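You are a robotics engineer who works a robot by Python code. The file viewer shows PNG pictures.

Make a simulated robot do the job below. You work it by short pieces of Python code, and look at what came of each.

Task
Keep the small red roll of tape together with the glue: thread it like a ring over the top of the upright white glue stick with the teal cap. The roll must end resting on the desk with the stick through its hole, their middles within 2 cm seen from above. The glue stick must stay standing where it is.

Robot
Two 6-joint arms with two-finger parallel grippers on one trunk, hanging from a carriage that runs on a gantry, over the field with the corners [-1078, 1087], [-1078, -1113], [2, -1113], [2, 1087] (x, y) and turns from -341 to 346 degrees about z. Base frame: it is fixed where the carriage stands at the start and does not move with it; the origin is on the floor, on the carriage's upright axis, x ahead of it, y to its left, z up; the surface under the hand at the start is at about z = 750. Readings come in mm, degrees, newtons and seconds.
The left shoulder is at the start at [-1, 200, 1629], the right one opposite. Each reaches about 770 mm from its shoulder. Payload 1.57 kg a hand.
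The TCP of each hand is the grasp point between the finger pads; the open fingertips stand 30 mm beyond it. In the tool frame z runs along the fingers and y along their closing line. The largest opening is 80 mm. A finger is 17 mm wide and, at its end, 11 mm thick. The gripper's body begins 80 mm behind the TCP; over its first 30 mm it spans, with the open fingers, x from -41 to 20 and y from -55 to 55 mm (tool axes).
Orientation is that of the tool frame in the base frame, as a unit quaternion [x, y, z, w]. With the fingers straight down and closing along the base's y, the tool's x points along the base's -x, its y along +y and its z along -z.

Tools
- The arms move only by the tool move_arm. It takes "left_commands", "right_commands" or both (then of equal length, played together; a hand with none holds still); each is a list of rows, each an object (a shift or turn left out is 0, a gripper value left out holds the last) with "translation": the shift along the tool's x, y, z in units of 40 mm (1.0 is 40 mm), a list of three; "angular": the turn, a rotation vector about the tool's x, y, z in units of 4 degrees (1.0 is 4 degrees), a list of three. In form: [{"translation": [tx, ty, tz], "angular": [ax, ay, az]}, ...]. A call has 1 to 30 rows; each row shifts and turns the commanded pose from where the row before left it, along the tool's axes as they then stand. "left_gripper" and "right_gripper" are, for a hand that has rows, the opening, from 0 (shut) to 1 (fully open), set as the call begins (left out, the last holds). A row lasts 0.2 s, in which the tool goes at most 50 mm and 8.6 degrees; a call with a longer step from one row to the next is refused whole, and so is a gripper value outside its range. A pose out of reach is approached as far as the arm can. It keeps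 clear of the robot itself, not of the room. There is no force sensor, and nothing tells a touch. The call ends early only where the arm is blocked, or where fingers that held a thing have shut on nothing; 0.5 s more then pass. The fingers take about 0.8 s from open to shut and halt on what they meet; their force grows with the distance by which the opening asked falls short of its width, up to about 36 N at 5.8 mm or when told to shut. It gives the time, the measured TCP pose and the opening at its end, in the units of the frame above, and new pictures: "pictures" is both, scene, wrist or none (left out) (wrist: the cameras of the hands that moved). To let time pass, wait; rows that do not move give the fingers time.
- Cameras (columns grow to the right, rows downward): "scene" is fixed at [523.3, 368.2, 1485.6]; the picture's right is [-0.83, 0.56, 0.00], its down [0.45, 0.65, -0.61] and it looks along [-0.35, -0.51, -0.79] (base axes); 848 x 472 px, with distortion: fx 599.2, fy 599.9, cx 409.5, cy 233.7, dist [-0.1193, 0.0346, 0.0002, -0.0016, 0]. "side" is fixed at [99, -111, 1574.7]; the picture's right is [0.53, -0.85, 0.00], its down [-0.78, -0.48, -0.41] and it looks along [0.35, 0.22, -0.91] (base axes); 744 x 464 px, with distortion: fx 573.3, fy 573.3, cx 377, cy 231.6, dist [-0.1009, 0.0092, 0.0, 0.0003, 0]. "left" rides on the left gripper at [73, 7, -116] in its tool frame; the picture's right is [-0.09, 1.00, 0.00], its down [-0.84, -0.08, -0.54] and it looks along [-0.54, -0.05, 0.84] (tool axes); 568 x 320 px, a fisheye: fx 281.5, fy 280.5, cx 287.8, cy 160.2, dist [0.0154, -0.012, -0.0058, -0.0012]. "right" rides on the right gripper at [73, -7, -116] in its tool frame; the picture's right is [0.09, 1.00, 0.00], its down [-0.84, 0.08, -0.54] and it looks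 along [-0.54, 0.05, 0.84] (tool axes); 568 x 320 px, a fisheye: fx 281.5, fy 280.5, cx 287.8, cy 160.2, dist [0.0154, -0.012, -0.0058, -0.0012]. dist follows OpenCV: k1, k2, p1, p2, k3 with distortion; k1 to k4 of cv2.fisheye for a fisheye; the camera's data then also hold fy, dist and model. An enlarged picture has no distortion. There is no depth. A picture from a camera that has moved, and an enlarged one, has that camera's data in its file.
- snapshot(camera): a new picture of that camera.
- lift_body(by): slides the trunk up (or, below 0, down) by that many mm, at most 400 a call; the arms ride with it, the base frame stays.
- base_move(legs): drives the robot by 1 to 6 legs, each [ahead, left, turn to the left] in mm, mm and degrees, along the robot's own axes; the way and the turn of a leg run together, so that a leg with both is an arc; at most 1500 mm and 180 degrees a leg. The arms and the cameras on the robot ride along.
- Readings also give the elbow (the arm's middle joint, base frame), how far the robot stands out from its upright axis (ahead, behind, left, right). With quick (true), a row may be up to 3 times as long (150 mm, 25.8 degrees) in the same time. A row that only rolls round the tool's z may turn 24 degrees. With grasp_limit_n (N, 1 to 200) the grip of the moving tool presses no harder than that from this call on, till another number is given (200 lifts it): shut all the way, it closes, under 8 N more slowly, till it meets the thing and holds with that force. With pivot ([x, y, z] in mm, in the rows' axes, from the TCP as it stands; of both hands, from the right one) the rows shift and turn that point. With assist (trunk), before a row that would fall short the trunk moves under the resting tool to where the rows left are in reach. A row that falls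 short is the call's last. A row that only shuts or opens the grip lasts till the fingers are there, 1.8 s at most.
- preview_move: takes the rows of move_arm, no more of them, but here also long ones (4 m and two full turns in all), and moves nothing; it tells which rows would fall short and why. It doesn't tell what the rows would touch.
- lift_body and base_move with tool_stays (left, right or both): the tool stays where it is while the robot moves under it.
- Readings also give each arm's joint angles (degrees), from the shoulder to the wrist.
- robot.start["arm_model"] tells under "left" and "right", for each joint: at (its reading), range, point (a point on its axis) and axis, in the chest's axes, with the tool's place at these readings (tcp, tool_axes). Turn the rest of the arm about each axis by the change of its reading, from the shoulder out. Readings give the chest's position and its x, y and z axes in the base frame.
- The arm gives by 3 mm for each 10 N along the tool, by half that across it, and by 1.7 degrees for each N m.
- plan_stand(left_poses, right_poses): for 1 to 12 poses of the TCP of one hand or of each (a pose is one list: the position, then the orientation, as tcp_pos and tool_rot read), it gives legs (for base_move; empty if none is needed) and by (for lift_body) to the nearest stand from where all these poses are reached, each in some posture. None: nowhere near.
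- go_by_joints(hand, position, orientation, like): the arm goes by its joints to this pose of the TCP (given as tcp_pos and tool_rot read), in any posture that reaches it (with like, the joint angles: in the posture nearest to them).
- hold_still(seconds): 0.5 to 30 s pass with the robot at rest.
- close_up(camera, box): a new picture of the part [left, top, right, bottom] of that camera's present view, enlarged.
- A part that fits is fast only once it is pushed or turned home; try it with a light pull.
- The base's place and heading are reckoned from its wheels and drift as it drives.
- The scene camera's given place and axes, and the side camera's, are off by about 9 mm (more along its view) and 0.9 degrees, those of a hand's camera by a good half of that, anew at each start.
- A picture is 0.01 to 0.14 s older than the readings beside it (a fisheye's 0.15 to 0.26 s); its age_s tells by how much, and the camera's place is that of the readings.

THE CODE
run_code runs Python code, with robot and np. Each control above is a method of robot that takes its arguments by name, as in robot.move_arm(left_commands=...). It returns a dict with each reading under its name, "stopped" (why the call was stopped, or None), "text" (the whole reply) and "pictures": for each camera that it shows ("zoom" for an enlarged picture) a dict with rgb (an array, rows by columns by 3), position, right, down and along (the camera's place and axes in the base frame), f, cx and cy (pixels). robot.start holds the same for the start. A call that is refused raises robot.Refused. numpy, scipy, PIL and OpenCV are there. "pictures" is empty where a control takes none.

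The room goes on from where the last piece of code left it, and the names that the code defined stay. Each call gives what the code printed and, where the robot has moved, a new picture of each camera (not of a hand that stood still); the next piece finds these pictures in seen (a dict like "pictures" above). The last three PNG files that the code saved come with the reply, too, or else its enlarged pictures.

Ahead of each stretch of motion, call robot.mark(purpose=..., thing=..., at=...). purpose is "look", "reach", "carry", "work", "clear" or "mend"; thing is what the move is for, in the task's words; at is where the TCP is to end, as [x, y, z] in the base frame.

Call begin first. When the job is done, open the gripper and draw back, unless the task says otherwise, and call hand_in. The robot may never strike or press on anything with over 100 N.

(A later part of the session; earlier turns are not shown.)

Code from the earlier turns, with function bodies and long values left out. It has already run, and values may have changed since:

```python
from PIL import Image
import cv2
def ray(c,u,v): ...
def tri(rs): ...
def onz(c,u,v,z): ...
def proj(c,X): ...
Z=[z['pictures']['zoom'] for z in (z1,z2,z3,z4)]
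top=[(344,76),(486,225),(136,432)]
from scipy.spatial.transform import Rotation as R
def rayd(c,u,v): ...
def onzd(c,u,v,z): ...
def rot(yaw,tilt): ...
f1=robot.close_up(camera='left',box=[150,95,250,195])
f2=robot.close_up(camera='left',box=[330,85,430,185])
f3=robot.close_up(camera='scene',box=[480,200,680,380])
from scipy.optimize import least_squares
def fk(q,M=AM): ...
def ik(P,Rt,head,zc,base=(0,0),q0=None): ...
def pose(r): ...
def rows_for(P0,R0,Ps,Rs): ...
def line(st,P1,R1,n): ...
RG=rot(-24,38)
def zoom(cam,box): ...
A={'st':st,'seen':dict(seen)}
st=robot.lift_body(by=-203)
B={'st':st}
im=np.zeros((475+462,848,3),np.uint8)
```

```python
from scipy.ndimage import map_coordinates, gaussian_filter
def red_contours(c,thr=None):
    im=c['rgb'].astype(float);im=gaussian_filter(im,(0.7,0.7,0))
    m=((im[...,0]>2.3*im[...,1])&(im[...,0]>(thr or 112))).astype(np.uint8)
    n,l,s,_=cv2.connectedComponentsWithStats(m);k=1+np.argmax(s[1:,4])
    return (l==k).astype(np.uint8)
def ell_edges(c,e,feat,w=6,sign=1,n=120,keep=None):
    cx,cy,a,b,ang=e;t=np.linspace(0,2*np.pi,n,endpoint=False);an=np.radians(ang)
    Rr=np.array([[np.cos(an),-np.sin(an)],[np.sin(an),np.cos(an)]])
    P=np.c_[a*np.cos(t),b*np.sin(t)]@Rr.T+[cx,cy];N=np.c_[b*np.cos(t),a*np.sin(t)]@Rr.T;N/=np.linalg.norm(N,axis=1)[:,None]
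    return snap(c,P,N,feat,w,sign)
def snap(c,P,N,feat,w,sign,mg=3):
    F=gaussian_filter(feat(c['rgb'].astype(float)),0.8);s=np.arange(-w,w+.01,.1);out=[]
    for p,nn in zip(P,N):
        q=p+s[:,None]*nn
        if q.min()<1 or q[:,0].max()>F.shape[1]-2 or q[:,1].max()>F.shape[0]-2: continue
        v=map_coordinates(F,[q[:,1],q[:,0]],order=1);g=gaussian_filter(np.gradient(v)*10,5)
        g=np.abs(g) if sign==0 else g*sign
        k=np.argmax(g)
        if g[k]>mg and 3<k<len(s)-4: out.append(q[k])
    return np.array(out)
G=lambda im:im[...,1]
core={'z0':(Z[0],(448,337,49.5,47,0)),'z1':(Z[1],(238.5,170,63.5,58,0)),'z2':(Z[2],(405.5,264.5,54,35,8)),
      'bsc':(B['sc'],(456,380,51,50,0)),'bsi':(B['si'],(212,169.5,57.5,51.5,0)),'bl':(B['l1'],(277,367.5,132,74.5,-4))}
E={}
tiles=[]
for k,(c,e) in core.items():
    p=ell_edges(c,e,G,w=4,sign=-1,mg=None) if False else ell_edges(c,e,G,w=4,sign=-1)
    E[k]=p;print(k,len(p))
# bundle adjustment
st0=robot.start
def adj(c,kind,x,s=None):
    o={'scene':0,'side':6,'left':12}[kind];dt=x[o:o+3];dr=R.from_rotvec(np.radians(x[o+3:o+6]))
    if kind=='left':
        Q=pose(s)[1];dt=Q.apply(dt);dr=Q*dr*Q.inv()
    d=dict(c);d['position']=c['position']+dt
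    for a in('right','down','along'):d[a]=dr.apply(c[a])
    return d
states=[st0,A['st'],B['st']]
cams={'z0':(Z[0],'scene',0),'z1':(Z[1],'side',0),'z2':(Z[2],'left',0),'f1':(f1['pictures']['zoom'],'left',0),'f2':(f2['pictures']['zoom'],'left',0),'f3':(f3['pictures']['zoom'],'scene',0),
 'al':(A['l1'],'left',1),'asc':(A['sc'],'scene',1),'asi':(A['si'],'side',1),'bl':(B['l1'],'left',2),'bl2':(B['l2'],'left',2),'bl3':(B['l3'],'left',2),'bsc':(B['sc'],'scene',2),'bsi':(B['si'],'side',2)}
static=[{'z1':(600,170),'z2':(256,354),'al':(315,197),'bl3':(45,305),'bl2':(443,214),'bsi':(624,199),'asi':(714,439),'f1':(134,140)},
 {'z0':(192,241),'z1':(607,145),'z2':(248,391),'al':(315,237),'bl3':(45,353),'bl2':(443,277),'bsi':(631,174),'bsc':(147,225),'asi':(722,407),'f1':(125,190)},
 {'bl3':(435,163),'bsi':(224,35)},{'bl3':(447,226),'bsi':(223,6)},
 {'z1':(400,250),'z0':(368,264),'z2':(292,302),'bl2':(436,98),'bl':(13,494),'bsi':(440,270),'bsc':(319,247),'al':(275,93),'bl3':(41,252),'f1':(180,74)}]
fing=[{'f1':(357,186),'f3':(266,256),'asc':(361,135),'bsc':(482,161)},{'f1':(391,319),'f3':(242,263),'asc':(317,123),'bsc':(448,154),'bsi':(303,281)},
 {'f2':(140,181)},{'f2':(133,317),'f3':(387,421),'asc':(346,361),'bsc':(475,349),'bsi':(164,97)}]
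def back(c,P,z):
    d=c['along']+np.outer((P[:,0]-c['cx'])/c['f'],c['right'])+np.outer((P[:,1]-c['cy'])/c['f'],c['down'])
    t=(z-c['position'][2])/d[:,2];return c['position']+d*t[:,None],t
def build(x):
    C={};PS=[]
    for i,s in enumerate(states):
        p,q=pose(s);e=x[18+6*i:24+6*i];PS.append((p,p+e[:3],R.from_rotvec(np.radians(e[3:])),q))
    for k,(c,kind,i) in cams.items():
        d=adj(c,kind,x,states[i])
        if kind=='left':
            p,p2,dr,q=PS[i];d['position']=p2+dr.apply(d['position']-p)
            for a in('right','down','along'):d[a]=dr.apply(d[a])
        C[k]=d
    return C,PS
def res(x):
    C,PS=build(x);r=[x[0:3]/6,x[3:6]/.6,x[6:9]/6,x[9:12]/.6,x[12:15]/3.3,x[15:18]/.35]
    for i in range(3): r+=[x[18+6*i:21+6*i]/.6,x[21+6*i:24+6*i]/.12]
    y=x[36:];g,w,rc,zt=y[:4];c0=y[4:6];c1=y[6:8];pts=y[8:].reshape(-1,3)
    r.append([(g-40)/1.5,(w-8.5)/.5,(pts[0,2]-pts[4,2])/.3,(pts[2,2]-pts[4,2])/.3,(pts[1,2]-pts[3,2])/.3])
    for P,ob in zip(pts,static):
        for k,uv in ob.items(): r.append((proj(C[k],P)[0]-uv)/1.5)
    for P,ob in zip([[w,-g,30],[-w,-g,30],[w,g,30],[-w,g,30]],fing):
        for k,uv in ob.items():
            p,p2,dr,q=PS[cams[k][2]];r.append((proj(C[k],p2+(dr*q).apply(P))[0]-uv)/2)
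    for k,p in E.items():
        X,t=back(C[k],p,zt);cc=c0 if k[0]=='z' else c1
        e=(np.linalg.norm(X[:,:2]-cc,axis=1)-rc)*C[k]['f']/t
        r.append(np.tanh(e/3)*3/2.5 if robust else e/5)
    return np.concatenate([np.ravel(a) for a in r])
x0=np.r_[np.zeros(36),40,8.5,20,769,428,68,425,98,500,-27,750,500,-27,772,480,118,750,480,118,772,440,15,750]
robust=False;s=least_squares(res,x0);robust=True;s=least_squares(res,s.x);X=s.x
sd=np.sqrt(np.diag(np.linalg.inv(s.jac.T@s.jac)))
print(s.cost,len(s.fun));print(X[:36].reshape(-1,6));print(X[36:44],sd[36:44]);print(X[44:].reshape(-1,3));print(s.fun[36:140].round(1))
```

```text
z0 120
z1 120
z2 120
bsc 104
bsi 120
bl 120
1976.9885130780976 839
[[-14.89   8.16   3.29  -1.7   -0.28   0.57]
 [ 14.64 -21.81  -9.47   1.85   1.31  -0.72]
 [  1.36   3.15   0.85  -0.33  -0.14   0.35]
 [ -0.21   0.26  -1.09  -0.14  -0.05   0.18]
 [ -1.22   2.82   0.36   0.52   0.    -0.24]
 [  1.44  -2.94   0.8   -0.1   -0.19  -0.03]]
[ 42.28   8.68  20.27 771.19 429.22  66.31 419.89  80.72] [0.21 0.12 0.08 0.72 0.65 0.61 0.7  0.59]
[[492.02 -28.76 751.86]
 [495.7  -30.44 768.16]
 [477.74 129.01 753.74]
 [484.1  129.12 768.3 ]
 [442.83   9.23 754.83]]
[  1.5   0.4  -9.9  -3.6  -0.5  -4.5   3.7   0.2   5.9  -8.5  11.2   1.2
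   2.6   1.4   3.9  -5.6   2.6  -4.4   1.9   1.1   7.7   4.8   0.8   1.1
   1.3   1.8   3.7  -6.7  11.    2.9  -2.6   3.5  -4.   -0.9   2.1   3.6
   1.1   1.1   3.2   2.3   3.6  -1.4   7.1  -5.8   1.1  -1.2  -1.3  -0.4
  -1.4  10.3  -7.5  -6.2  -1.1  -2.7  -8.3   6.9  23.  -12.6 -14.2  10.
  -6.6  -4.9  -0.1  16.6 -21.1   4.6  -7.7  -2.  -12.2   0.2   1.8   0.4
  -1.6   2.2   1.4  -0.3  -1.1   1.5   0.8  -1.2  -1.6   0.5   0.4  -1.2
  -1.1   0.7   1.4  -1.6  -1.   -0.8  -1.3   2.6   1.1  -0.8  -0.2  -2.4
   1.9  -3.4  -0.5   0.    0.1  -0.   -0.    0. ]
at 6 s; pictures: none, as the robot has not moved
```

```python
robust=False
s=least_squares(res,x0,loss='soft_l1');s=least_squares(res,s.x,loss='cauchy',f_scale=2);X=s.x
print(s.cost);print(X[:36].reshape(-1,6));print(X[36:44]);print(X[44:].reshape(-1,3))
C,PS=build(X)
for P,ob in zip(X[44:].reshape(-1,3),static):
    print({k:(proj(C[k],P)[0]-uv).round(1).tolist() for k,uv in ob.items()})
for k,p in E.items():
    XX,t=back(C[k],p,X[39]);cc=X[40:42] if k[0]=='z' else X[42:44]
    e=(np.linalg.norm(XX[:,:2]-cc,axis=1)-X[38]);print(k,e.mean().round(2),e.std().round(2))
for k in('al','bl','bl2','bl3','bsc','bsi','asi'): print(k,{a:b for a,b in cams[k][0].items() if a!='rgb'})
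Image.fromarray(B['l2']['rgb']).save('c1.png');Image.fromarray(B['l3']['rgb']).save('c2.png');Image.fromarray(A['l1']['rgb']).save('c3.png')
```

```text
304.501022539837
[[-0.65 -4.4   5.77 -0.63  0.93 -0.12]
 [-1.45 -2.25 -0.36  0.31  0.63 -0.21]
 [ 1.41  2.42  2.37 -0.3  -0.38 -0.17]
 [ 0.07 -0.14  0.13  0.02 -0.03  0.06]
 [-0.36  0.14 -0.14 -0.03  0.05 -0.04]
 [ 0.3  21.61 -0.03 -0.01 -0.05 -5.79]]
[ 42.08   8.65  20.31 769.85 424.57  68.94 418.85 100.56]
[[492.67 -27.64 751.28]
 [492.41 -27.25 772.22]
 [472.17 145.58 754.04]
 [477.84 144.5  772.21]
 [434.81  14.82 754.03]]
{'z1': [0.1, 1.7], 'z2': [-0.4, 0.6], 'al': [-0.6, -0.0], 'bl3': [0.1, 20.9], 'bl2': [-0.1, 27.5], 'bsi': [-2.1, 0.4], 'asi': [0.6, -1.2], 'f1': [0.8, 0.7]}
{'z0': [-0.2, -0.9], 'z1': [0.4, -0.8], 'z2': [0.7, 0.3], 'al': [-0.3, 0.0], 'bl3': [0.4, 17.9], 'bl2': [0.2, 21.9], 'bsi': [-2.5, 0.5], 'bsc': [-2.1, -0.5], 'asi': [0.3, 1.7], 'f1': [0.8, -1.4]}
{'bl3': [-0.5, -0.2], 'bsi': [-39.6, -15.6]}
{'bl3': [-0.4, -0.1], 'bsi': [-29.1, -21.0]}
{'z1': [-0.4, -4.8], 'z0': [-0.9, -0.0], 'z2': [-2.4, -36.5], 'bl2': [-24.2, 49.3], 'bl': [-64.9, -1.7], 'bsi': [0.6, -4.1], 'bsc': [1.1, 1.4], 'al': [36.0, -83.8], 'bl3': [-20.3, 0.0], 'f1': [-0.9, -49.8]}
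z0 -0.05 0.54
z1 0.05 0.36
z2 0.13 0.06
bsc -0.06 0.58
bsi 0.07 0.3
bl -0.03 0.04
al {'position': array([ 261.8,  144.9, 1087.3]), 'right': array([0.47, 0.88, 0.05]), 'down': array([ 0.27, -0.2 ,  0.94]), 'along': array([ 0.84, -0.43, -0.33]), 'f': 959.4, 'cx': 482.7, 'cy': 754.5, 'age_s': 0.193}
bl {'position': array([261.3, 144.7, 882.9]), 'right': array([0.47, 0.88, 0.05]), 'down': array([ 0.27, -0.2 ,  0.94]), 'along': array([ 0.84, -0.43, -0.33]), 'f': 1261.8, 'cx': 209.1, 'cy': 700.5, 'age_s': 0.193}
bl2 {'position': array([261.3, 144.7, 882.9]), 'right': array([0.47, 0.88, 0.05]), 'down': array([ 0.27, -0.2 ,  0.94]), 'along': array([ 0.84, -0.43, -0.33]), 'f': 952.7, 'cx': 608.8, 'cy': 304.5, 'age_s': 0.193}
bl3 {'position': array([261.3, 144.7, 882.9]), 'right': array([0.47, 0.88, 0.05]), 'down': array([ 0.27, -0.2 ,  0.94]), 'along': array([ 0.84, -0.43, -0.33]), 'f': 747.1, 'cx': 175.2, 'cy': 375.3, 'age_s': 0.193}
bsc {'position': array([ 523.3,  368.2, 1485.6]), 'right': array([-0.83,  0.56,  0.  ]), 'down': array([ 0.45,  0.65, -0.61]), 'along': array([-0.35, -0.51, -0.79]), 'f': 1843.5, 'cx': 626.3, 'cy': -219.6, 'age_s': 0.117}
bsi {'position': array([  99. , -111. , 1574.7]), 'right': array([ 0.53, -0.85,  0.  ]), 'down': array([-0.78, -0.48, -0.41]), 'along': array([ 0.35,  0.22, -0.91]), 'f': 2510.4, 'cx': 226.5, 'cy': 248.9, 'age_s': 0.124}
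asi {'position': array([  99. , -111. , 1574.7]), 'right': array([ 0.53, -0.85,  0.  ]), 'down': array([-0.78, -0.48, -0.41]), 'along': array([ 0.35,  0.22, -0.91]), 'f': 2925.1, 'cx': 253.9, 'cy': 495.4, 'age_s': 0.124}
at 6 s; pictures: c1.png, c2.png, c3.png
```

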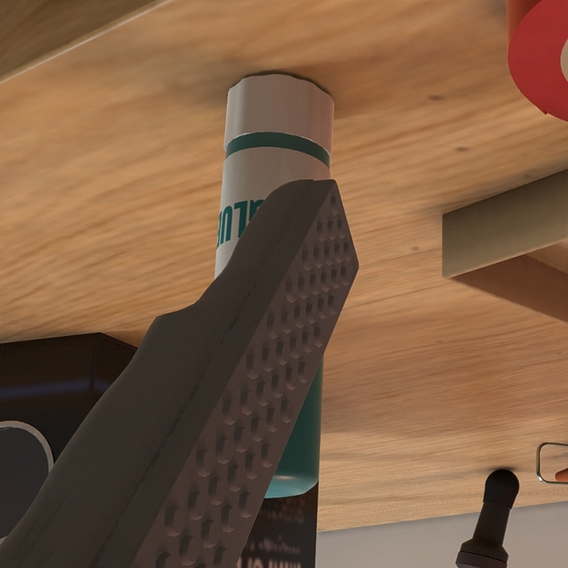

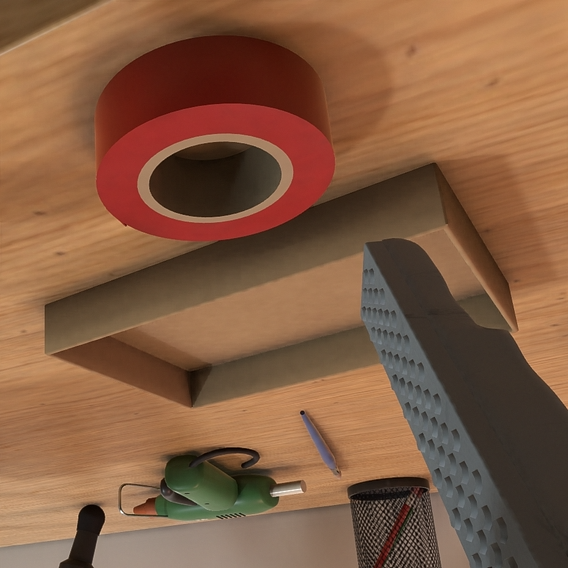

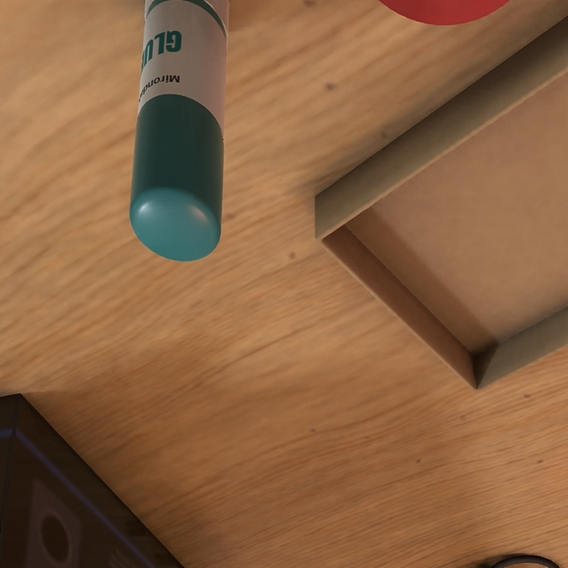

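```python
static[4]={'z1':(400,250),'bsi':(440,270)}
s=least_squares(res,x0,loss='soft_l1');X=s.x
sd=np.sqrt(np.diag(np.linalg.inv(s.jac.T@s.jac)))
print(s.cost);print(X[:36].reshape(-1,6));print(X[36:44],sd[36:44]);print(X[44:].reshape(-1,3))
C,PS=build(X)
for P,ob in zip(X[44:].reshape(-1,3),static):
    print({k:(proj(C[k],P)[0]-uv).round(1).tolist() for k,uv in ob.items()})
g,w=X[36:38]
for P,ob in zip([[w,-g,30],[-w,-g,30],[w,g,30],[-w,g,30]],fing):
    o={}
    for k,uv in ob.items():
        p,p2,dr,q=PS[cams[k][2]];o[k]=(proj(C[k],p2+(dr*q).apply(P))[0]-uv).round(1).tolist()
    print(o)
for k,p in E.items():
    XX,t=back(C[k],p,X[39]);cc=X[40:42] if k[0]=='z' else X[42:44]
    e=(np.linalg.norm(XX[:,:2]-cc,axis=1)-X[38]);print(k,e.mean().round(2),e.std().round(2))
c=C['bl'];cc=X[42:44];zt=X[39]
print('R out',[np.linalg.norm(onz(c,*p,zt)[:2]-cc).round(2) for p in [(76,372),(479,342),(300,241),(255,473)]])
print('R in',[np.linalg.norm(onz(c,*p,zt)[:2]-cc).round(2) for p in [(165,377),(389,361),(290,306),(265,433)]])
print('bottom',[(z,np.linalg.norm(onz(c,290,126,z)[:2]-cc).round(2)) for z in np.arange(748,755)])
```

```text
348.66469625955676
[[ 6.57  2.35 -4.16 -1.5   2.17  0.43]
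 [-8.01 -0.57 14.78 -0.11  0.78 -0.28]
 [ 5.41  5.01 -2.55  0.27 -0.84  0.23]
 [ 0.   -2.95  0.49  0.84  0.03  0.18]
 [-0.26 -0.03 -0.54 -0.01  0.1  -0.03]
 [ 0.26 14.27 -0.   -0.11 -0.34 -3.94]]
[ 43.71   8.99  20.39 773.52 419.83  66.79 413.9   97.77] [0.48 0.17 0.16 1.   1.17 1.75 1.15 1.77]
[[492.8  -31.1  746.97]
 [490.56 -30.4  771.4 ]
 [481.44 136.15 746.85]
 [478.5  137.53 771.32]
 [433.05  12.38 746.91]]
{'z1': [1.7, 1.5], 'z2': [4.9, -4.8], 'al': [0.2, -1.6], 'bl3': [-0.4, 3.2], 'bl2': [-0.7, 5.0], 'bsi': [-0.6, 0.2], 'asi': [2.3, -1.5], 'f1': [7.7, -6.3]}
{'z0': [-6.1, 2.1], 'z1': [0.0, -0.4], 'z2': [4.3, -2.1], 'al': [-2.1, 0.8], 'bl3': [-2.7, 5.7], 'bl2': [-3.6, 6.3], 'bsi': [-2.8, 0.9], 'bsc': [-8.0, 2.5], 'asi': [-0.1, 2.2], 'f1': [5.5, -4.5]}
{'bl3': [-16.7, 0.1], 'bsi': [-3.3, -20.4]}
{'bl3': [-14.3, 0.3], 'bsi': [-10.2, -18.9]}
{'z1': [-0.5, -0.1], 'bsi': [0.5, 0.1]}
{'f1': [-1.8, 1.5], 'f3': [-3.8, 1.2], 'asc': [3.0, -1.1], 'bsc': [17.0, 37.6]}
{'f1': [1.1, -0.9], 'f3': [-7.1, 0.1], 'asc': [-1.0, -4.9], 'bsc': [14.4, 34.4], 'bsi': [-26.8, -26.0]}
{'f2': [-2.5, 0.3]}
{'f2': [-1.7, -0.1], 'f3': [6.4, 9.1], 'asc': [-0.8, 1.7], 'bsc': [-1.2, 55.3], 'bsi': [-18.0, -41.3]}
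z0 -0.23 0.61
z1 0.17 0.13
z2 0.1 0.38
bsc -0.2 0.89
bsi 0.18 0.17
bl -0.04 0.2
R out [np.float64(30.76), np.float64(30.51), np.float64(31.12), np.float64(31.2)]
R in [np.float64(17.26), np.float64(17.07), np.float64(17.24), np.float64(17.46)]
bottom [(np.int64(748), np.float64(23.58)), (np.int64(749), np.float64(24.65)), (np.int64(750), np.float64(25.73)), (np.int64(751), np.float64(26.81)), (np.int64(752), np.float64(27.89)), (np.int64(753), np.float64(28.97)), (np.int64(754), np.float64(30.06))]
at 6 s; pictures: none, as the robot has not moved
```

```python
C0,_=build(x0)
for ob,z in zip(static,[750,770,750,770,750]):
    print({k:onz(C0[k],*uv,z)[:2].round(1).tolist() for k,uv in ob.items()})
def circfit(c,p,z):
    XX,t=back(c,p,z);s=least_squares(lambda v:np.linalg.norm(XX[:,:2]-v[:2],axis=1)-v[2],np.r_[XX[:,:2].mean(0),20],loss='cauchy',f_scale=.2);return s.x
for k,p in E.items(): print(k,circfit(C0[k],p,769))
print([ (pose(s)[0],pose(s)[1].as_quat()) for s in states])
```

```text
{'z1': [506.1, -27.5], 'z2': [491.0, -34.2], 'al': [490.5, -31.8], 'bl3': [488.7, -30.0], 'bl2': [488.3, -29.6], 'bsi': [506.2, -28.4], 'asi': [505.1, -27.8], 'f1': [491.0, -34.7]}
{'z0': [505.9, -10.2], 'z1': [505.3, -27.2], 'z2': [492.4, -35.2], 'al': [491.1, -32.1], 'bl3': [491.6, -32.1], 'bl2': [492.3, -32.5], 'bsi': [506.3, -27.8], 'bsc': [505.1, -10.0], 'asi': [506.1, -26.8], 'f1': [493.4, -35.7]}
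{'bl3': [474.0, 129.7], 'bsi': [487.2, 130.9]}
{'bl3': [477.9, 129.3], 'bsi': [487.9, 131.8]}
{'z1': [446.6, 14.1], 'bsi': [446.5, 14.4]}
z0 [438.8   84.14  19.93]
z1 [435.72  69.45  20.49]
z2 [423.42  62.96  20.5 ]
bsc [432.91 116.71  19.92]
bsi [429.92 100.24  20.5 ]
bl [420.12  78.83  20.62]
[(array([ 228.6,  199.5, 1003.5]), array([0.  , 0.97, 0.  , 0.25])), (array([ 378. ,   87.7, 1040. ]), array([ 0.2 ,  0.93, -0.07,  0.32])), (array([377.4,  87.7, 837. ]), array([ 0.2 ,  0.92, -0.07,  0.32]))]
at 6 s; pictures: none, as the robot has not moved
```

```python
st=robot.hold_still(seconds=0.5);print(st['t'],st['left_tcp_pos'],st['left_tool_rot'])
B2={'st':st}
B2['l1']=zoom('left',[245,25,360,125]);B2['sc']=zoom('scene',[270,305,420,455]);B2['si']=zoom('side',[340,175,480,280])
```

```text
6.4 [377.4, 87.7, 836.7] [0.196, 0.925, -0.069, 0.319]
at 6 s; pictures: scene, side, 026_zoom.png, 027_zoom.png, 028_zoom.png
```

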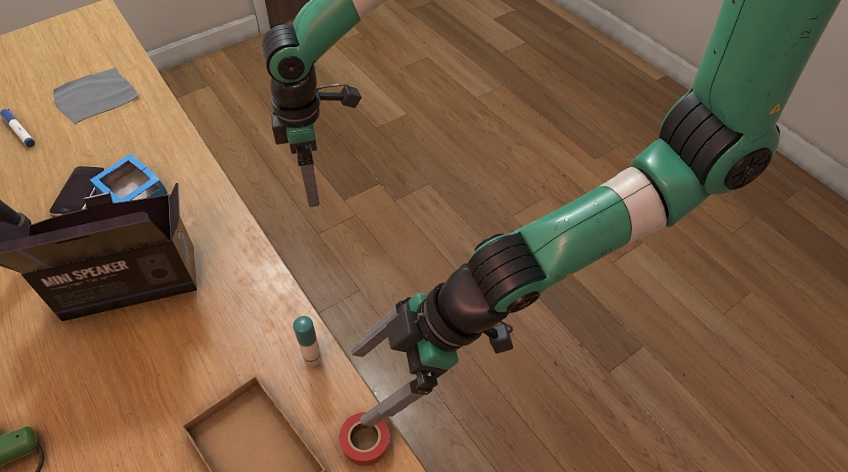

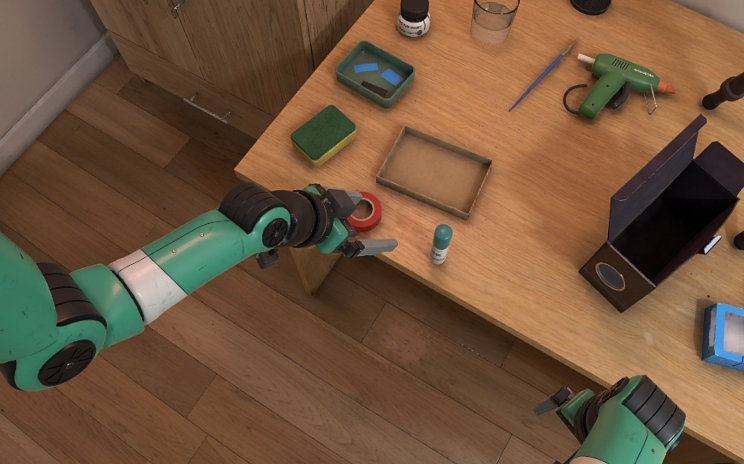

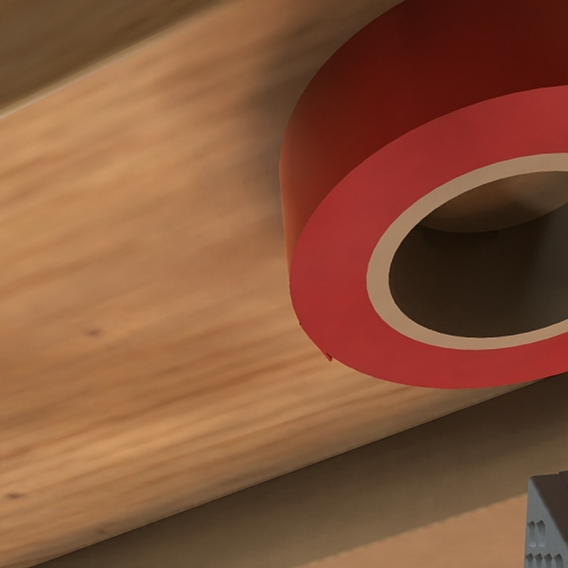

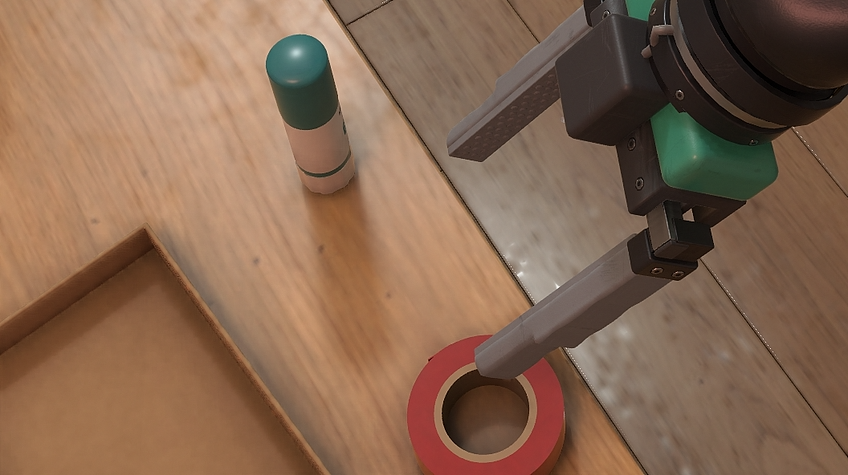

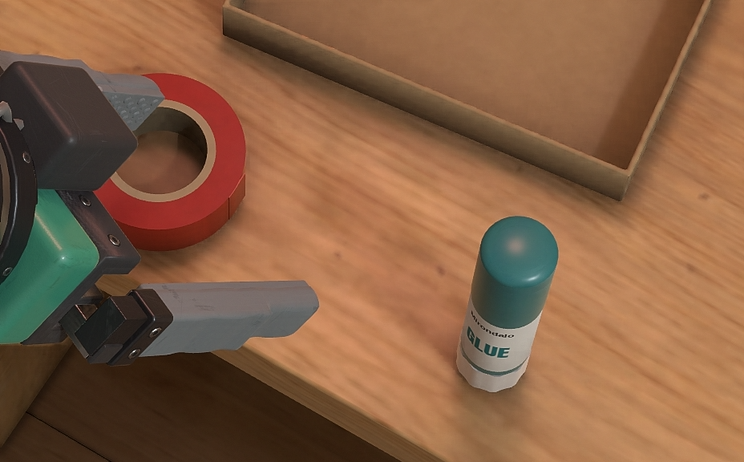

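```python
B2['l1']=zoom('left',[290,10,405,115]);B2['sc']=zoom('scene',[290,320,420,470])
cams['bl']=(B2['l1'],'left',2);cams['b2sc']=(B2['sc'],'scene',2);cams['b2si']=(B2['si'],'side',2)
C0,_=build(x0)
def circ_edges(c,cen,r,w,sign=-1,feat=G,n=120,Q=None):
    t=np.linspace(0,2*np.pi,n,endpoint=False);u=np.c_[np.cos(t),np.sin(t),0*t]
    if Q is not None:u=Q.apply(u)
    P=proj(c,np.array(cen)+r*u);T=np.roll(P,-1,0)-np.roll(P,1,0);N=np.c_[T[:,1],-T[:,0]];N/=np.linalg.norm(N,axis=1)[:,None]
    N*=np.sign(np.sum(N*(P-P.mean(0)),1))[:,None]
    return snap(c,P,N,feat,w,sign)
for k in('bsc','bsi','bl'):E.pop(k)
ims=[]
for k,g0 in (('bl',[414,115,20.6]),('b2sc',[429.2,136.5,19.9]),('b2si',[426.2,120,20.5])):
    v=np.array(g0)
    for w in (14,6,3):
        p=circ_edges(C0[k],[v[0],v[1],769],v[2],w if k=='bl' else min(w,5));v=circfit(C0[k],p,769)
    XX,t=back(C0[k],p,769);p=p[np.abs(np.linalg.norm(XX[:,:2]-v[:2],axis=1)-v[2])<.4]
    E[k]=p;print(k,v,len(p))
    im=C0[k]['rgb'].copy()
    for q in p:cv2.circle(im,(int(round(q[0])),int(round(q[1]))),1,(0,255,0),-1)
    Image.fromarray(im).save(k+'.png')
x0[42:44]=[418,118]
s=least_squares(res,x0,loss='soft_l1');X=s.x
sd=np.sqrt(np.diag(np.linalg.inv(s.jac.T@s.jac)))
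print(s.cost);print(X[:36].reshape(-1,6));print(X[36:44],sd[36:44]);print(X[44:].reshape(-1,3))
C,PS=build(X)
for P,ob in zip(X[44:].reshape(-1,3),static):
    print({k:(proj(C[k],P)[0]-uv).round(1).tolist() for k,uv in ob.items()})
g,w=X[36:38]
for P,ob in zip([[w,-g,30],[-w,-g,30],[w,g,30],[-w,g,30]],fing):
    o={}
    for k,uv in ob.items():
        p,p2,dr,q=PS[cams[k][2]];o[k]=(proj(C[k],p2+(dr*q).apply(P))[0]-uv).round(1).tolist()
    print(o)
```

```text
bl [412.91 119.09  20.63] 120
b2sc [429.75 134.    19.96] 101
b2si [426.1  120.61  20.51] 82
25.1540723225252
[[-6.97 -2.94 11.31 -0.48  0.18  0.1 ]
 [ 0.26  0.04  1.22  0.06  0.67 -0.39]
 [-1.96  2.29  7.13 -0.25 -0.08 -0.13]
 [ 0.15  0.18 -0.01 -0.05 -0.04 -0.02]
 [-0.31  0.14 -0.05  0.08  0.09  0.01]
 [ 0.18 -0.31 -0.01 -0.06 -0.05  0.05]]
[ 40.68   8.31  20.48 765.77 428.04  68.19 418.68 119.45] [0.23 0.13 0.1  0.79 0.77 0.73 0.76 0.69]
[[497.05 -29.57 745.86]
 [496.48 -28.96 767.77]
 [480.39 130.   745.98]
 [480.27 130.01 767.87]
 [438.47  13.08 745.92]]
{'z1': [0.3, 1.8], 'z2': [-0.9, 0.4], 'al': [0.1, -0.9], 'bl3': [0.4, -0.0], 'bl2': [0.3, 0.8], 'bsi': [-1.9, 0.5], 'asi': [0.9, -1.2], 'f1': [0.2, 0.4]}
{'z0': [0.1, -1.8], 'z1': [0.2, -1.3], 'z2': [-0.1, 1.0], 'al': [0.4, -0.3], 'bl3': [0.7, 0.5], 'bl2': [0.6, -0.3], 'bsi': [-2.7, 0.1], 'bsc': [-1.8, -1.3], 'asi': [0.1, 1.3], 'f1': [-0.3, -0.4]}
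{'bl3': [-1.0, -1.1], 'bsi': [-0.2, -1.7]}
{'bl3': [-0.6, -1.6], 'bsi': [0.1, -1.1]}
{'z1': [-0.5, -0.1], 'bsi': [0.5, 0.1]}
{'f1': [-1.7, 0.2], 'f3': [0.8, -0.1], 'asc': [0.4, 3.4], 'bsc': [-0.7, -0.4]}
{'f1': [-0.2, -1.3], 'f3': [-0.3, -0.2], 'asc': [-0.3, 2.7], 'bsc': [-0.4, 0.4], 'bsi': [-0.2, -6.5]}
{'f2': [0.3, 0.3]}
{'f2': [0.5, -0.1], 'f3': [-0.2, -1.2], 'asc': [0.1, -6.4], 'bsc': [-1.5, -1.2], 'bsi': [-0.3, -3.8]}
at 6 s; pictures: bl.png, b2sc.png, b2si.png
```

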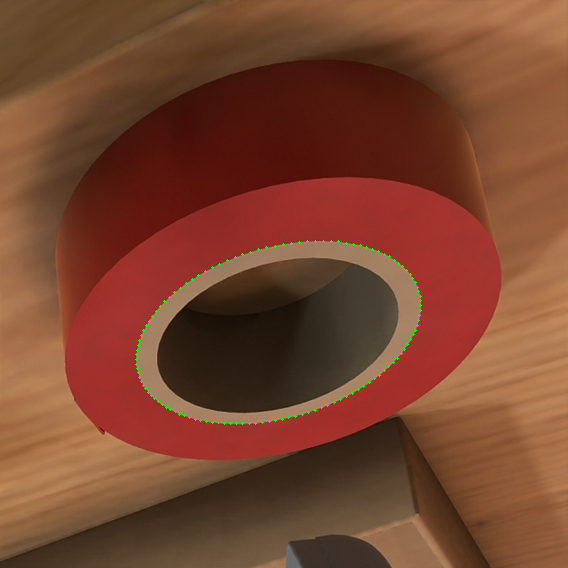

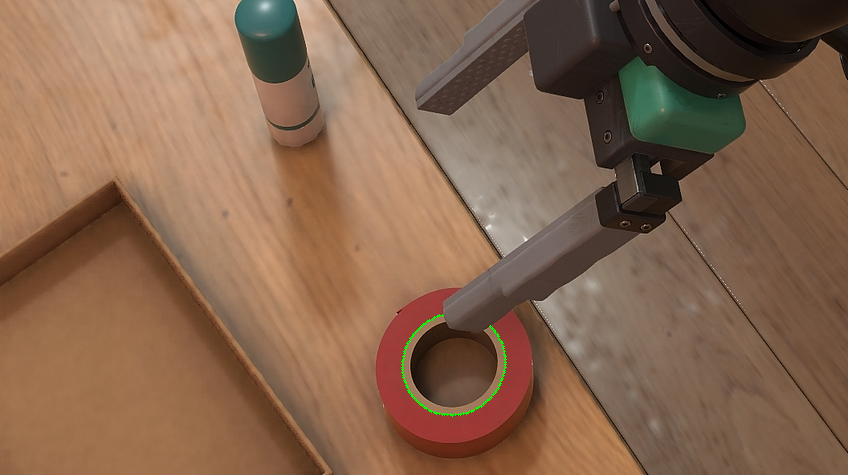

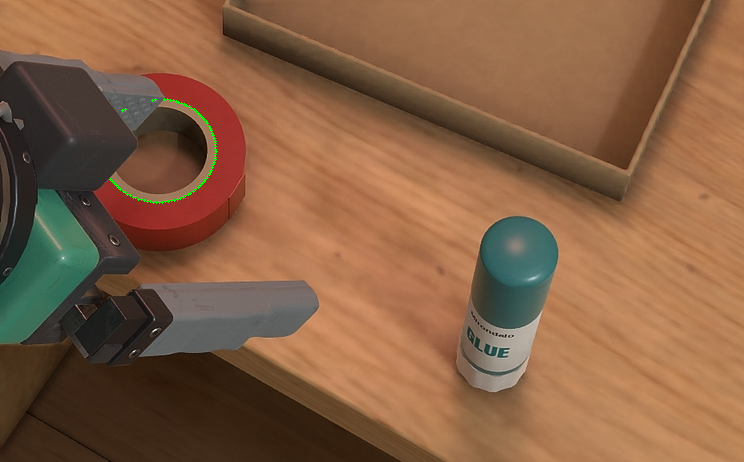

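```python
def cyl_edges(c,v,z0,z1,w,feat=lambda im:im[...,0]):
    ax=np.array([v[0],v[1],0]);d=ax[:2]-c['position'][:2];D=np.linalg.norm(d);d/=D;nn=np.array([-d[1],d[0]])
    out=[]
    for sg in(1,-1):
        a=v[2]/D;off=v[2]*(sg*nn*np.sqrt(1-a*a)-d*a)
        zs=np.linspace(z0,z1,25);P=proj(c,np.c_[np.tile(ax[:2]+off,(25,1)),zs]);T=P[-1]-P[0];N=np.array([T[1],-T[0]])/np.linalg.norm(T)
        N*=np.sign(N@(P[0]-proj(c,[v[0],v[1],z0])[0]))
        q=snap(c,P,np.tile(N,(25,1)),feat,w,1)
        if len(q):out.append(q)
    return np.vstack(out)
def cyl_res(c,p,v):
    XX,_=back(c,p,0);d=XX[:,:2]-c['position'][:2];d/=np.linalg.norm(d,axis=1)[:,None];o=v[:2]-c['position'][:2]
    return np.abs(d[:,0]*o[1]-d[:,1]*o[0])-v[2]
t,e=tri([ray(C[k],*p) for k,p in zip(['z0','z1','z2'],top)]);print(t,e)
v=np.array([t[0],t[1],12.6]);ks=['z0','z1','z2','al','bsi','bsc']
for w in(9,4):
    CE={k:cyl_edges(C[k],v,812,832,w) for k in ks}
    v=least_squares(lambda v:np.concatenate([cyl_res(C[k],CE[k],v) for k in ks]),v,loss='cauchy',f_scale=.3).x;print(v)
for k in ks:
    r=cyl_res(C[k],CE[k],v);print(k,len(r),np.median(r[:22]).round(2),np.median(r[-22:]).round(2))
STK=v.copy()
def draw(c,circs,name):
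    im=c['rgb'].copy();t=np.linspace(0,2*np.pi,60)
    for cen,r,col in circs:
        for q in proj(c,np.array(cen)+r*np.c_[np.cos(t),np.sin(t),0*t]): cv2.circle(im,(int(round(q[0])),int(round(q[1]))),1,col,-1)
    Image.fromarray(im).save(name)
cs=[([v[0],v[1],746],v[2],(0,255,0)),([v[0],v[1],838],v[2],(255,255,0)),([v[0],v[1],843],1,(255,0,255)),([*X[42:44],746],31.2,(0,255,0)),([*X[42:44],X[39]],31.2,(0,255,255)),([*X[42:44],X[39]],17.4,(0,255,255))]
draw(C['bl2'],cs,'d1.png');draw(C['bl'],cs,'d2.png');draw(C['z2'],cs[:3],'d3.png')
```

```text
[418.01 -18.69 842.71] [np.float64(0.5), np.float64(0.6), np.float64(0.3)]
[417.81 -19.2   12.47]
[417.81 -19.2   12.47]
z0 50 -0.09 0.12
z1 50 -0.13 0.15
z2 50 0.29 -0.42
al 50 0.06 -0.06
bsi 50 -0.1 0.1
bsc 50 -0.11 0.12
at 6 s; pictures: d1.png, d2.png, d3.png
```

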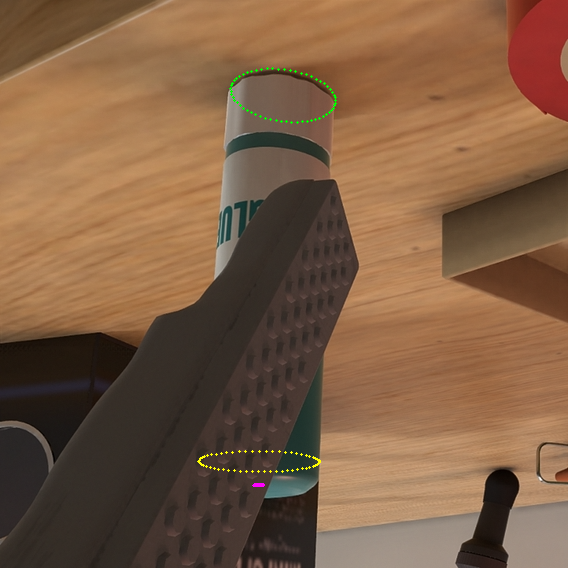

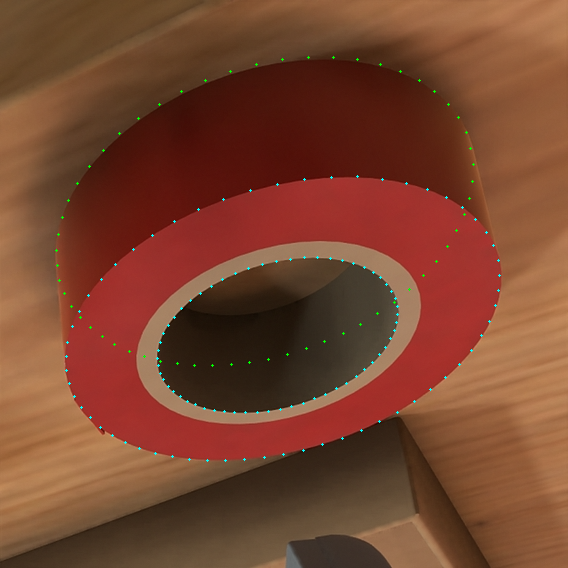

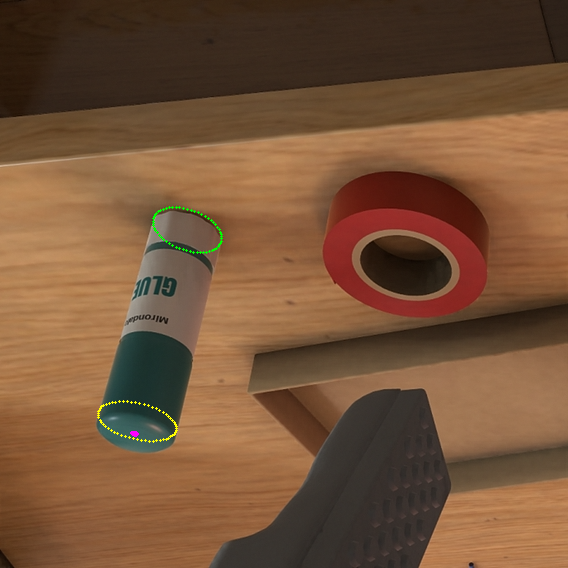

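```python
def curve(st,ctrl,R1,n):
    P0,R0=pose(st);cp=np.array([P0]+[list(c) for c in ctrl],float);R1=R0 if R1 is None else R1
    from math import comb
    t=np.linspace(0,1,400)[:,None];m=len(cp)-1
    Bz=sum(comb(m,i)*t**i*(1-t)**(m-i)*cp[i] for i in range(m+1))
    L=np.r_[0,np.cumsum(np.linalg.norm(np.diff(Bz,axis=0),axis=1))]
    s=np.arange(1,n+1)/n;s=s*s*(3-2*s)
    Ps=np.stack([np.interp(s*L[-1],L,Bz[:,j]) for j in range(3)],1);rv=(R0.inv()*R1).as_rotvec()
    return rows_for(P0,R0,Ps,[R0*R.from_rotvec(rv*k) for k in s]),Ps
PG=np.array([407.2,124.7,778.5])
rows,Ps=curve(st,[[405,125.5,836],[406,125.2,825],PG],RG,10);print(Ps)
pv=robot.preview_move(left_commands=rows);print(pv['text'])
print(ik(PG,RG,-22.4,1426),ik([406,-14,893],RG,-22.4,1426),ik([406,-14,778],RG,-22.4,1426))
```

```text
[[378.92  89.77 836.65]
 [383.03  95.39 836.37]
 [389.11 103.61 835.37]
 [396.36 113.21 832.21]
 [402.7  121.16 823.57]
 [405.54 124.15 810.72]
 [406.52 124.77 798.3 ]
 [406.93 124.79 788.04]
 [407.13 124.73 781.07]
 [407.2  124.7  778.5 ]]
every row is in reach
(array([ 21.42,   0.58,   0.  ,  52.58,  39.6 , -22.19, -55.96]), np.float64(0.0)) (array([-12.56,  -3.22,   0.  ,  88.8 ,  -9.  , -48.45,  14.68]), np.float64(0.0)) (array([-12.56,  11.77,   0.  ,  36.65, -31.87, -12.81,  39.9 ]), np.float64(0.0))
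at 6 s; pictures: scene, side
```

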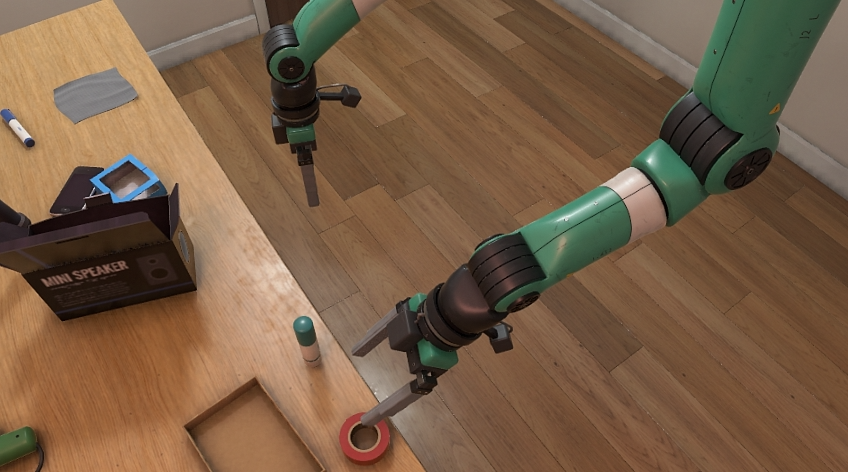

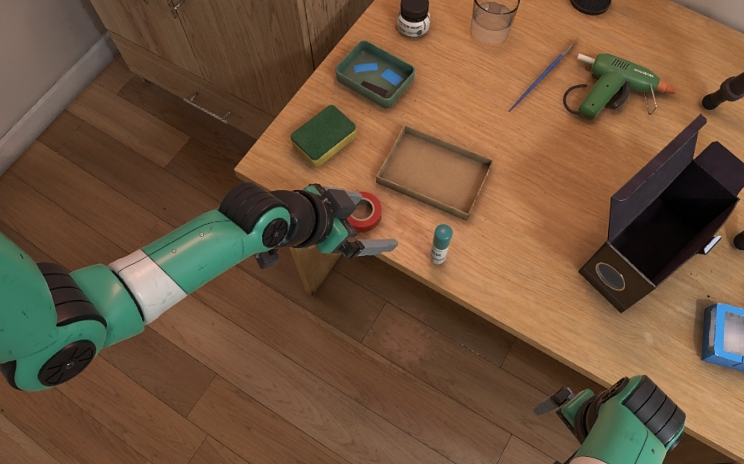

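```python
RG=rot(-14,38);PG=np.array([406.5,122.7,778.5])
rows,Ps=curve(st,[[404,123.5,836],[405.5,123.2,825],PG],RG,10)
robot.mark(purpose='reach',thing='small red roll of tape',at=PG.tolist())
st=robot.move_arm(left_commands=rows,left_gripper=1.0);print(st['text'])
D={'st':st};D['l']=zoom('left',[190,75,390,215]);D['sc']=zoom('scene',[300,370,430,472]);D['si']=zoom('side',[310,165,420,255])
c=adj(D['l'],'left',X,st);v=np.array([418.7,119.5,20.5])
for w in(10,5,3):
    p=circ_edges(c,[v[0],v[1],X[39]],v[2],w);v=circfit(c,p,X[39])
print(v,len(p))
```

```text
t: 9.1
left_tcp_pos: [405.2, 123.0, 779.1]
left_tool_rot: [0.117, 0.938, -0.041, 0.323]
left_finger_gap: 80.0
left_joint angles: [14.4, -0.6, 0.0, 54.1, 14.0, -16.3, -18.4]
left_elbow: [102.9, 179.7, 1122.6]
right_tcp_pos: [270.3, -291.0, 800.2]
right_tool_rot: [0.194, 0.981, 0.0, 0.0]
right_finger_gap: 80.0
right_joint angles: [-5.2, 33.0, 0.0, 20.9, 0.0, -53.9, 5.2]
right_elbow: [107.0, -242.2, 1190.9]
left joints allow a turn about the tool's z of: [150.0, -190.0]
trunk travel left (down, up): [-426.0, 210.0]
robot x, y, heading: [3.3, -2.3, -22.7]
stands out: [403.0, 94.0, 324.0, 268.0]
chest position: [-2.1, 1.3, 1426.2]
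chest axes: [[0.9246, -0.3808, -0.0001], [0.3808, 0.9246, 0.0], [0.0001, 0.0, 1.0]]
stopped in row 10 (left hand): the arm was blocked; the commanded pose is now the measured one
[421.09 119.13  20.83] 120
at 9 s; pictures: scene, left, side, 035_zoom.png, 036_zoom.png, 037_zoom.png
```

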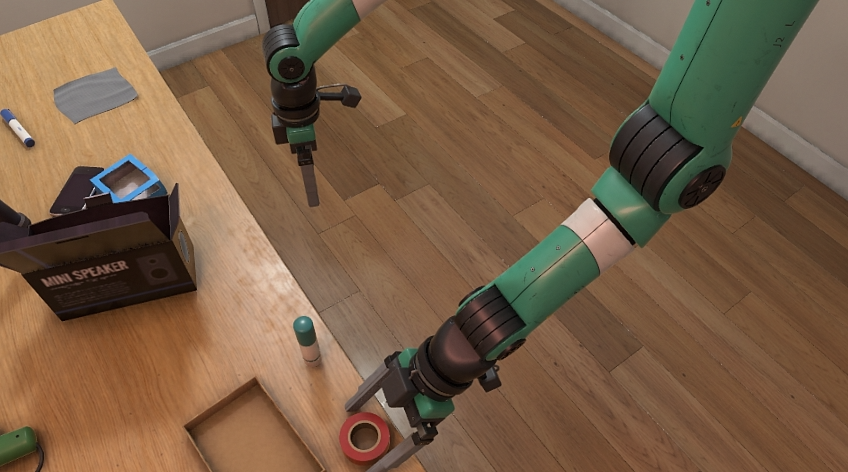

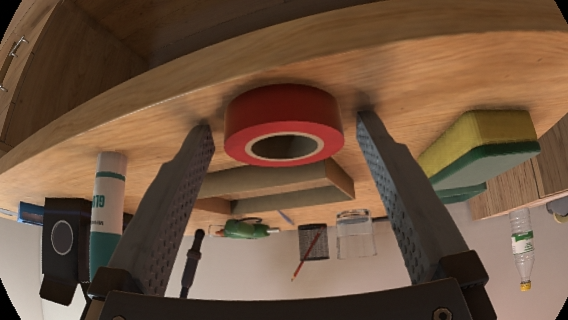

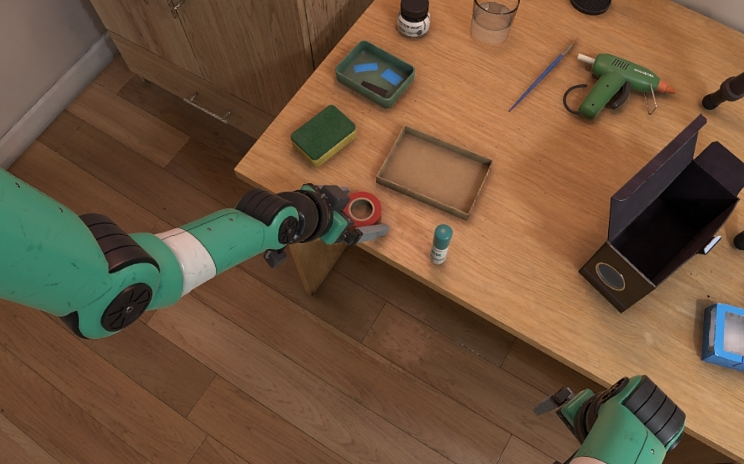

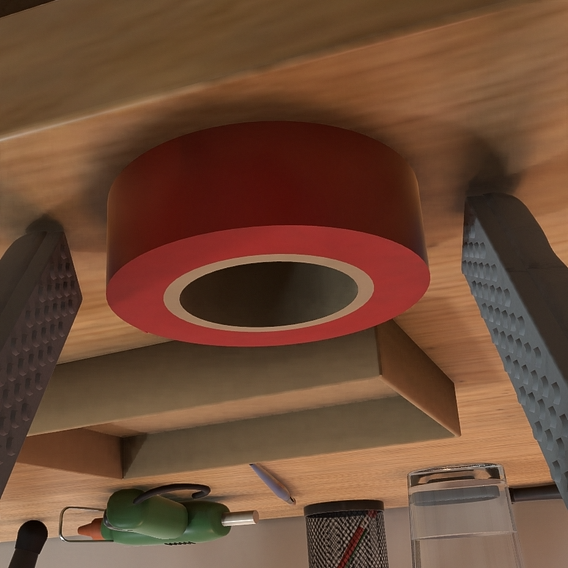

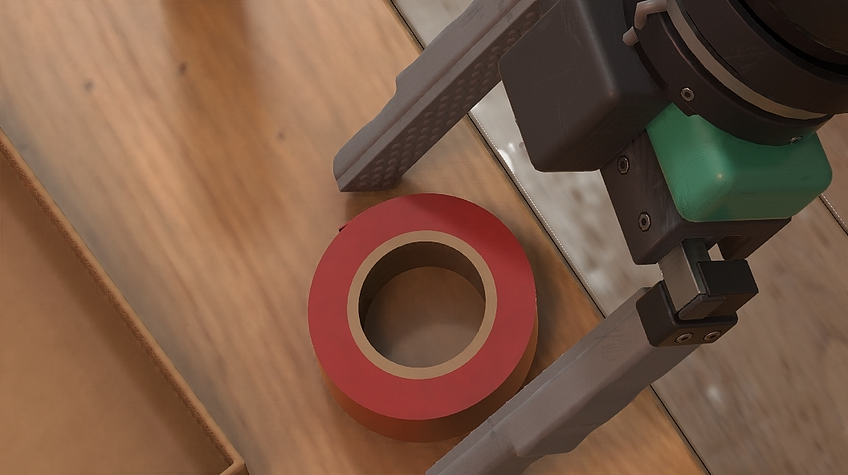

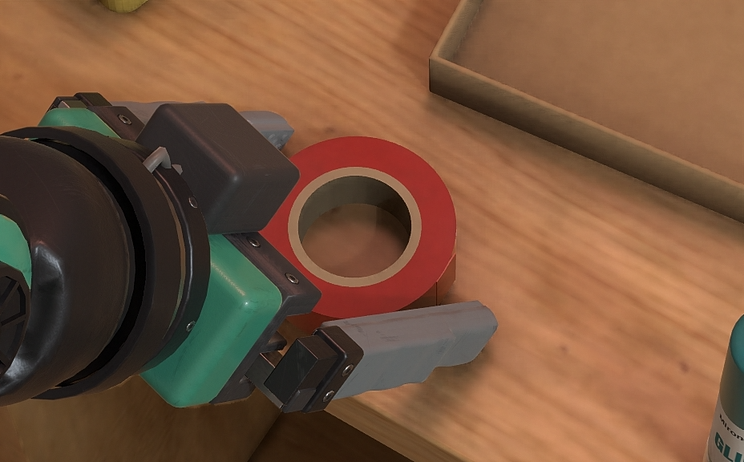

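```python
D['t1']=zoom('left',[175,95,245,160]);D['t2']=zoom('left',[330,80,400,145])
Image.fromarray(np.hstack([D['t1']['rgb'],D['t2']['rgb']])).save('tips.png')
c=adj(D['l'],'left',X,st)
for z in (765.8,766.5,767,768): print(z,circfit(c,p,z))
cs_=adj(D['sc'],'scene',X);ci=adj(D['si'],'side',X)
P,Q=pose(st)
print(P+Q.apply([[8.3,-40.7,30],[-8.3,-40.7,30],[8.3,40.7,30],[-8.3,40.7,30]]))
print(proj(cs_,P+Q.apply([[8.3,-40.7,30],[-8.3,-40.7,30]])),proj(ci,P+Q.apply([[-8.3,-40.7,30],[-8.3,40.7,30]])))
for cc_ in (cs_,ci):
    v=np.array([418.7,119.5,20.5])
    for w in(5,3):
        pp=circ_edges(cc_,[v[0],v[1],X[39]],v[2],w);v=circfit(cc_,pp,X[39])
    print(v)
```

```text
765.8 [421.01 119.15  20.81]
766.5 [419.34 119.68  20.55]
767 [418.15 120.06  20.37]
768 [415.77 120.81  19.99]
[[406.74  80.58 750.41]
 [419.42  77.37 760.63]
 [426.77 159.47 750.3 ]
 [439.45 156.27 760.52]]
[[389.79 187.29]
 [342.95 188.77]] [[472.97 296.06]
 [290.5  127.66]]
[418.74 119.39  20.45]
[418.85 119.53  20.48]
at 9 s; pictures: tips.png
```

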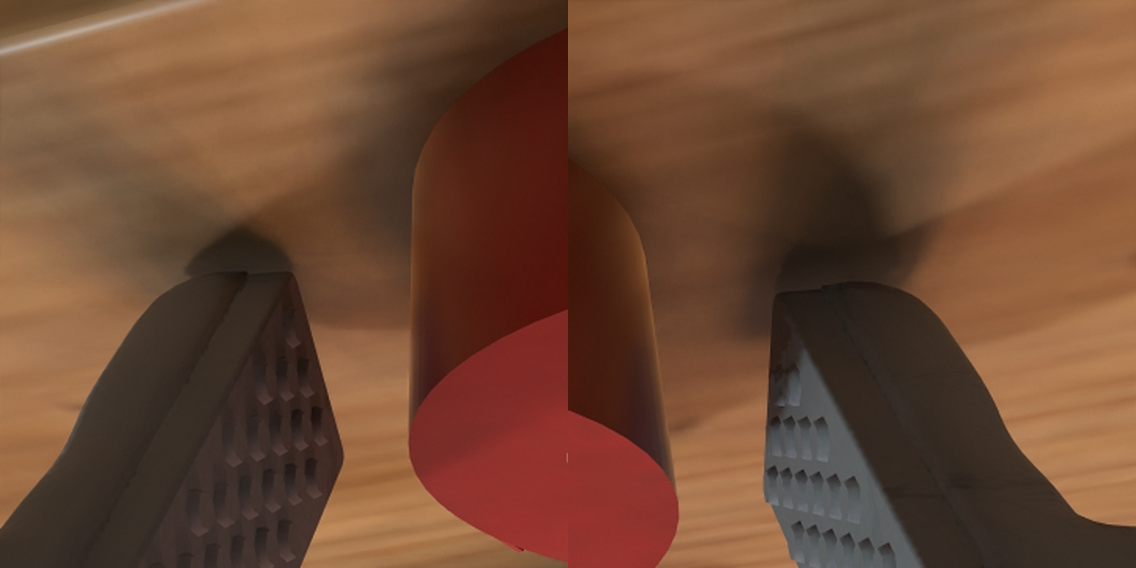

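```python
P,Q=pose(st)
robot.mark(purpose='reach',thing='small red roll of tape',at=(P+[0.5,0,0.8]).tolist())
st=robot.move_arm(left_commands=line(st,P+[0.5,-0.1,0.8],None,1)+[{}]*4,left_gripper=0.0,grasp_limit_n=20);print(st['text'])
F={'st':st};F['l']=zoom('left',[205,70,365,190]);F['sc']=zoom('scene',[300,370,430,472]);F['si']=zoom('side',[310,165,420,255])
```

```text
t: 11.3
left_tcp_pos: [407.4, 122.6, 780.0]
left_tool_rot: [0.117, 0.938, -0.04, 0.323]
left_finger_gap: 61.0
left_joint angles: [14.6, -0.5, 0.0, 54.4, 14.0, -16.6, -18.5]
left_elbow: [102.9, 179.7, 1122.6]
right_tcp_pos: [270.3, -291.0, 800.2]
right_tool_rot: [0.194, 0.981, 0.0, 0.0]
right_finger_gap: 80.0
right_joint angles: [-5.2, 33.0, 0.0, 20.8, 0.0, -53.9, 5.2]
right_elbow: [107.0, -242.2, 1190.9]
left joints allow a turn about the tool's z of: [150.0, -190.0]
trunk travel left (down, up): [-426.0, 210.0]
robot x, y, heading: [3.3, -2.3, -22.7]
stands out: [403.0, 94.0, 315.0, 268.0]
chest position: [-2.1, 1.3, 1426.2]
chest axes: [[0.9246, -0.3808, 0.0], [0.3808, 0.9246, 0.0], [0.0, 0.0, 1.0]]
at 11 s; pictures: scene, left, side, 042_zoom.png, 043_zoom.png, 044_zoom.png
```

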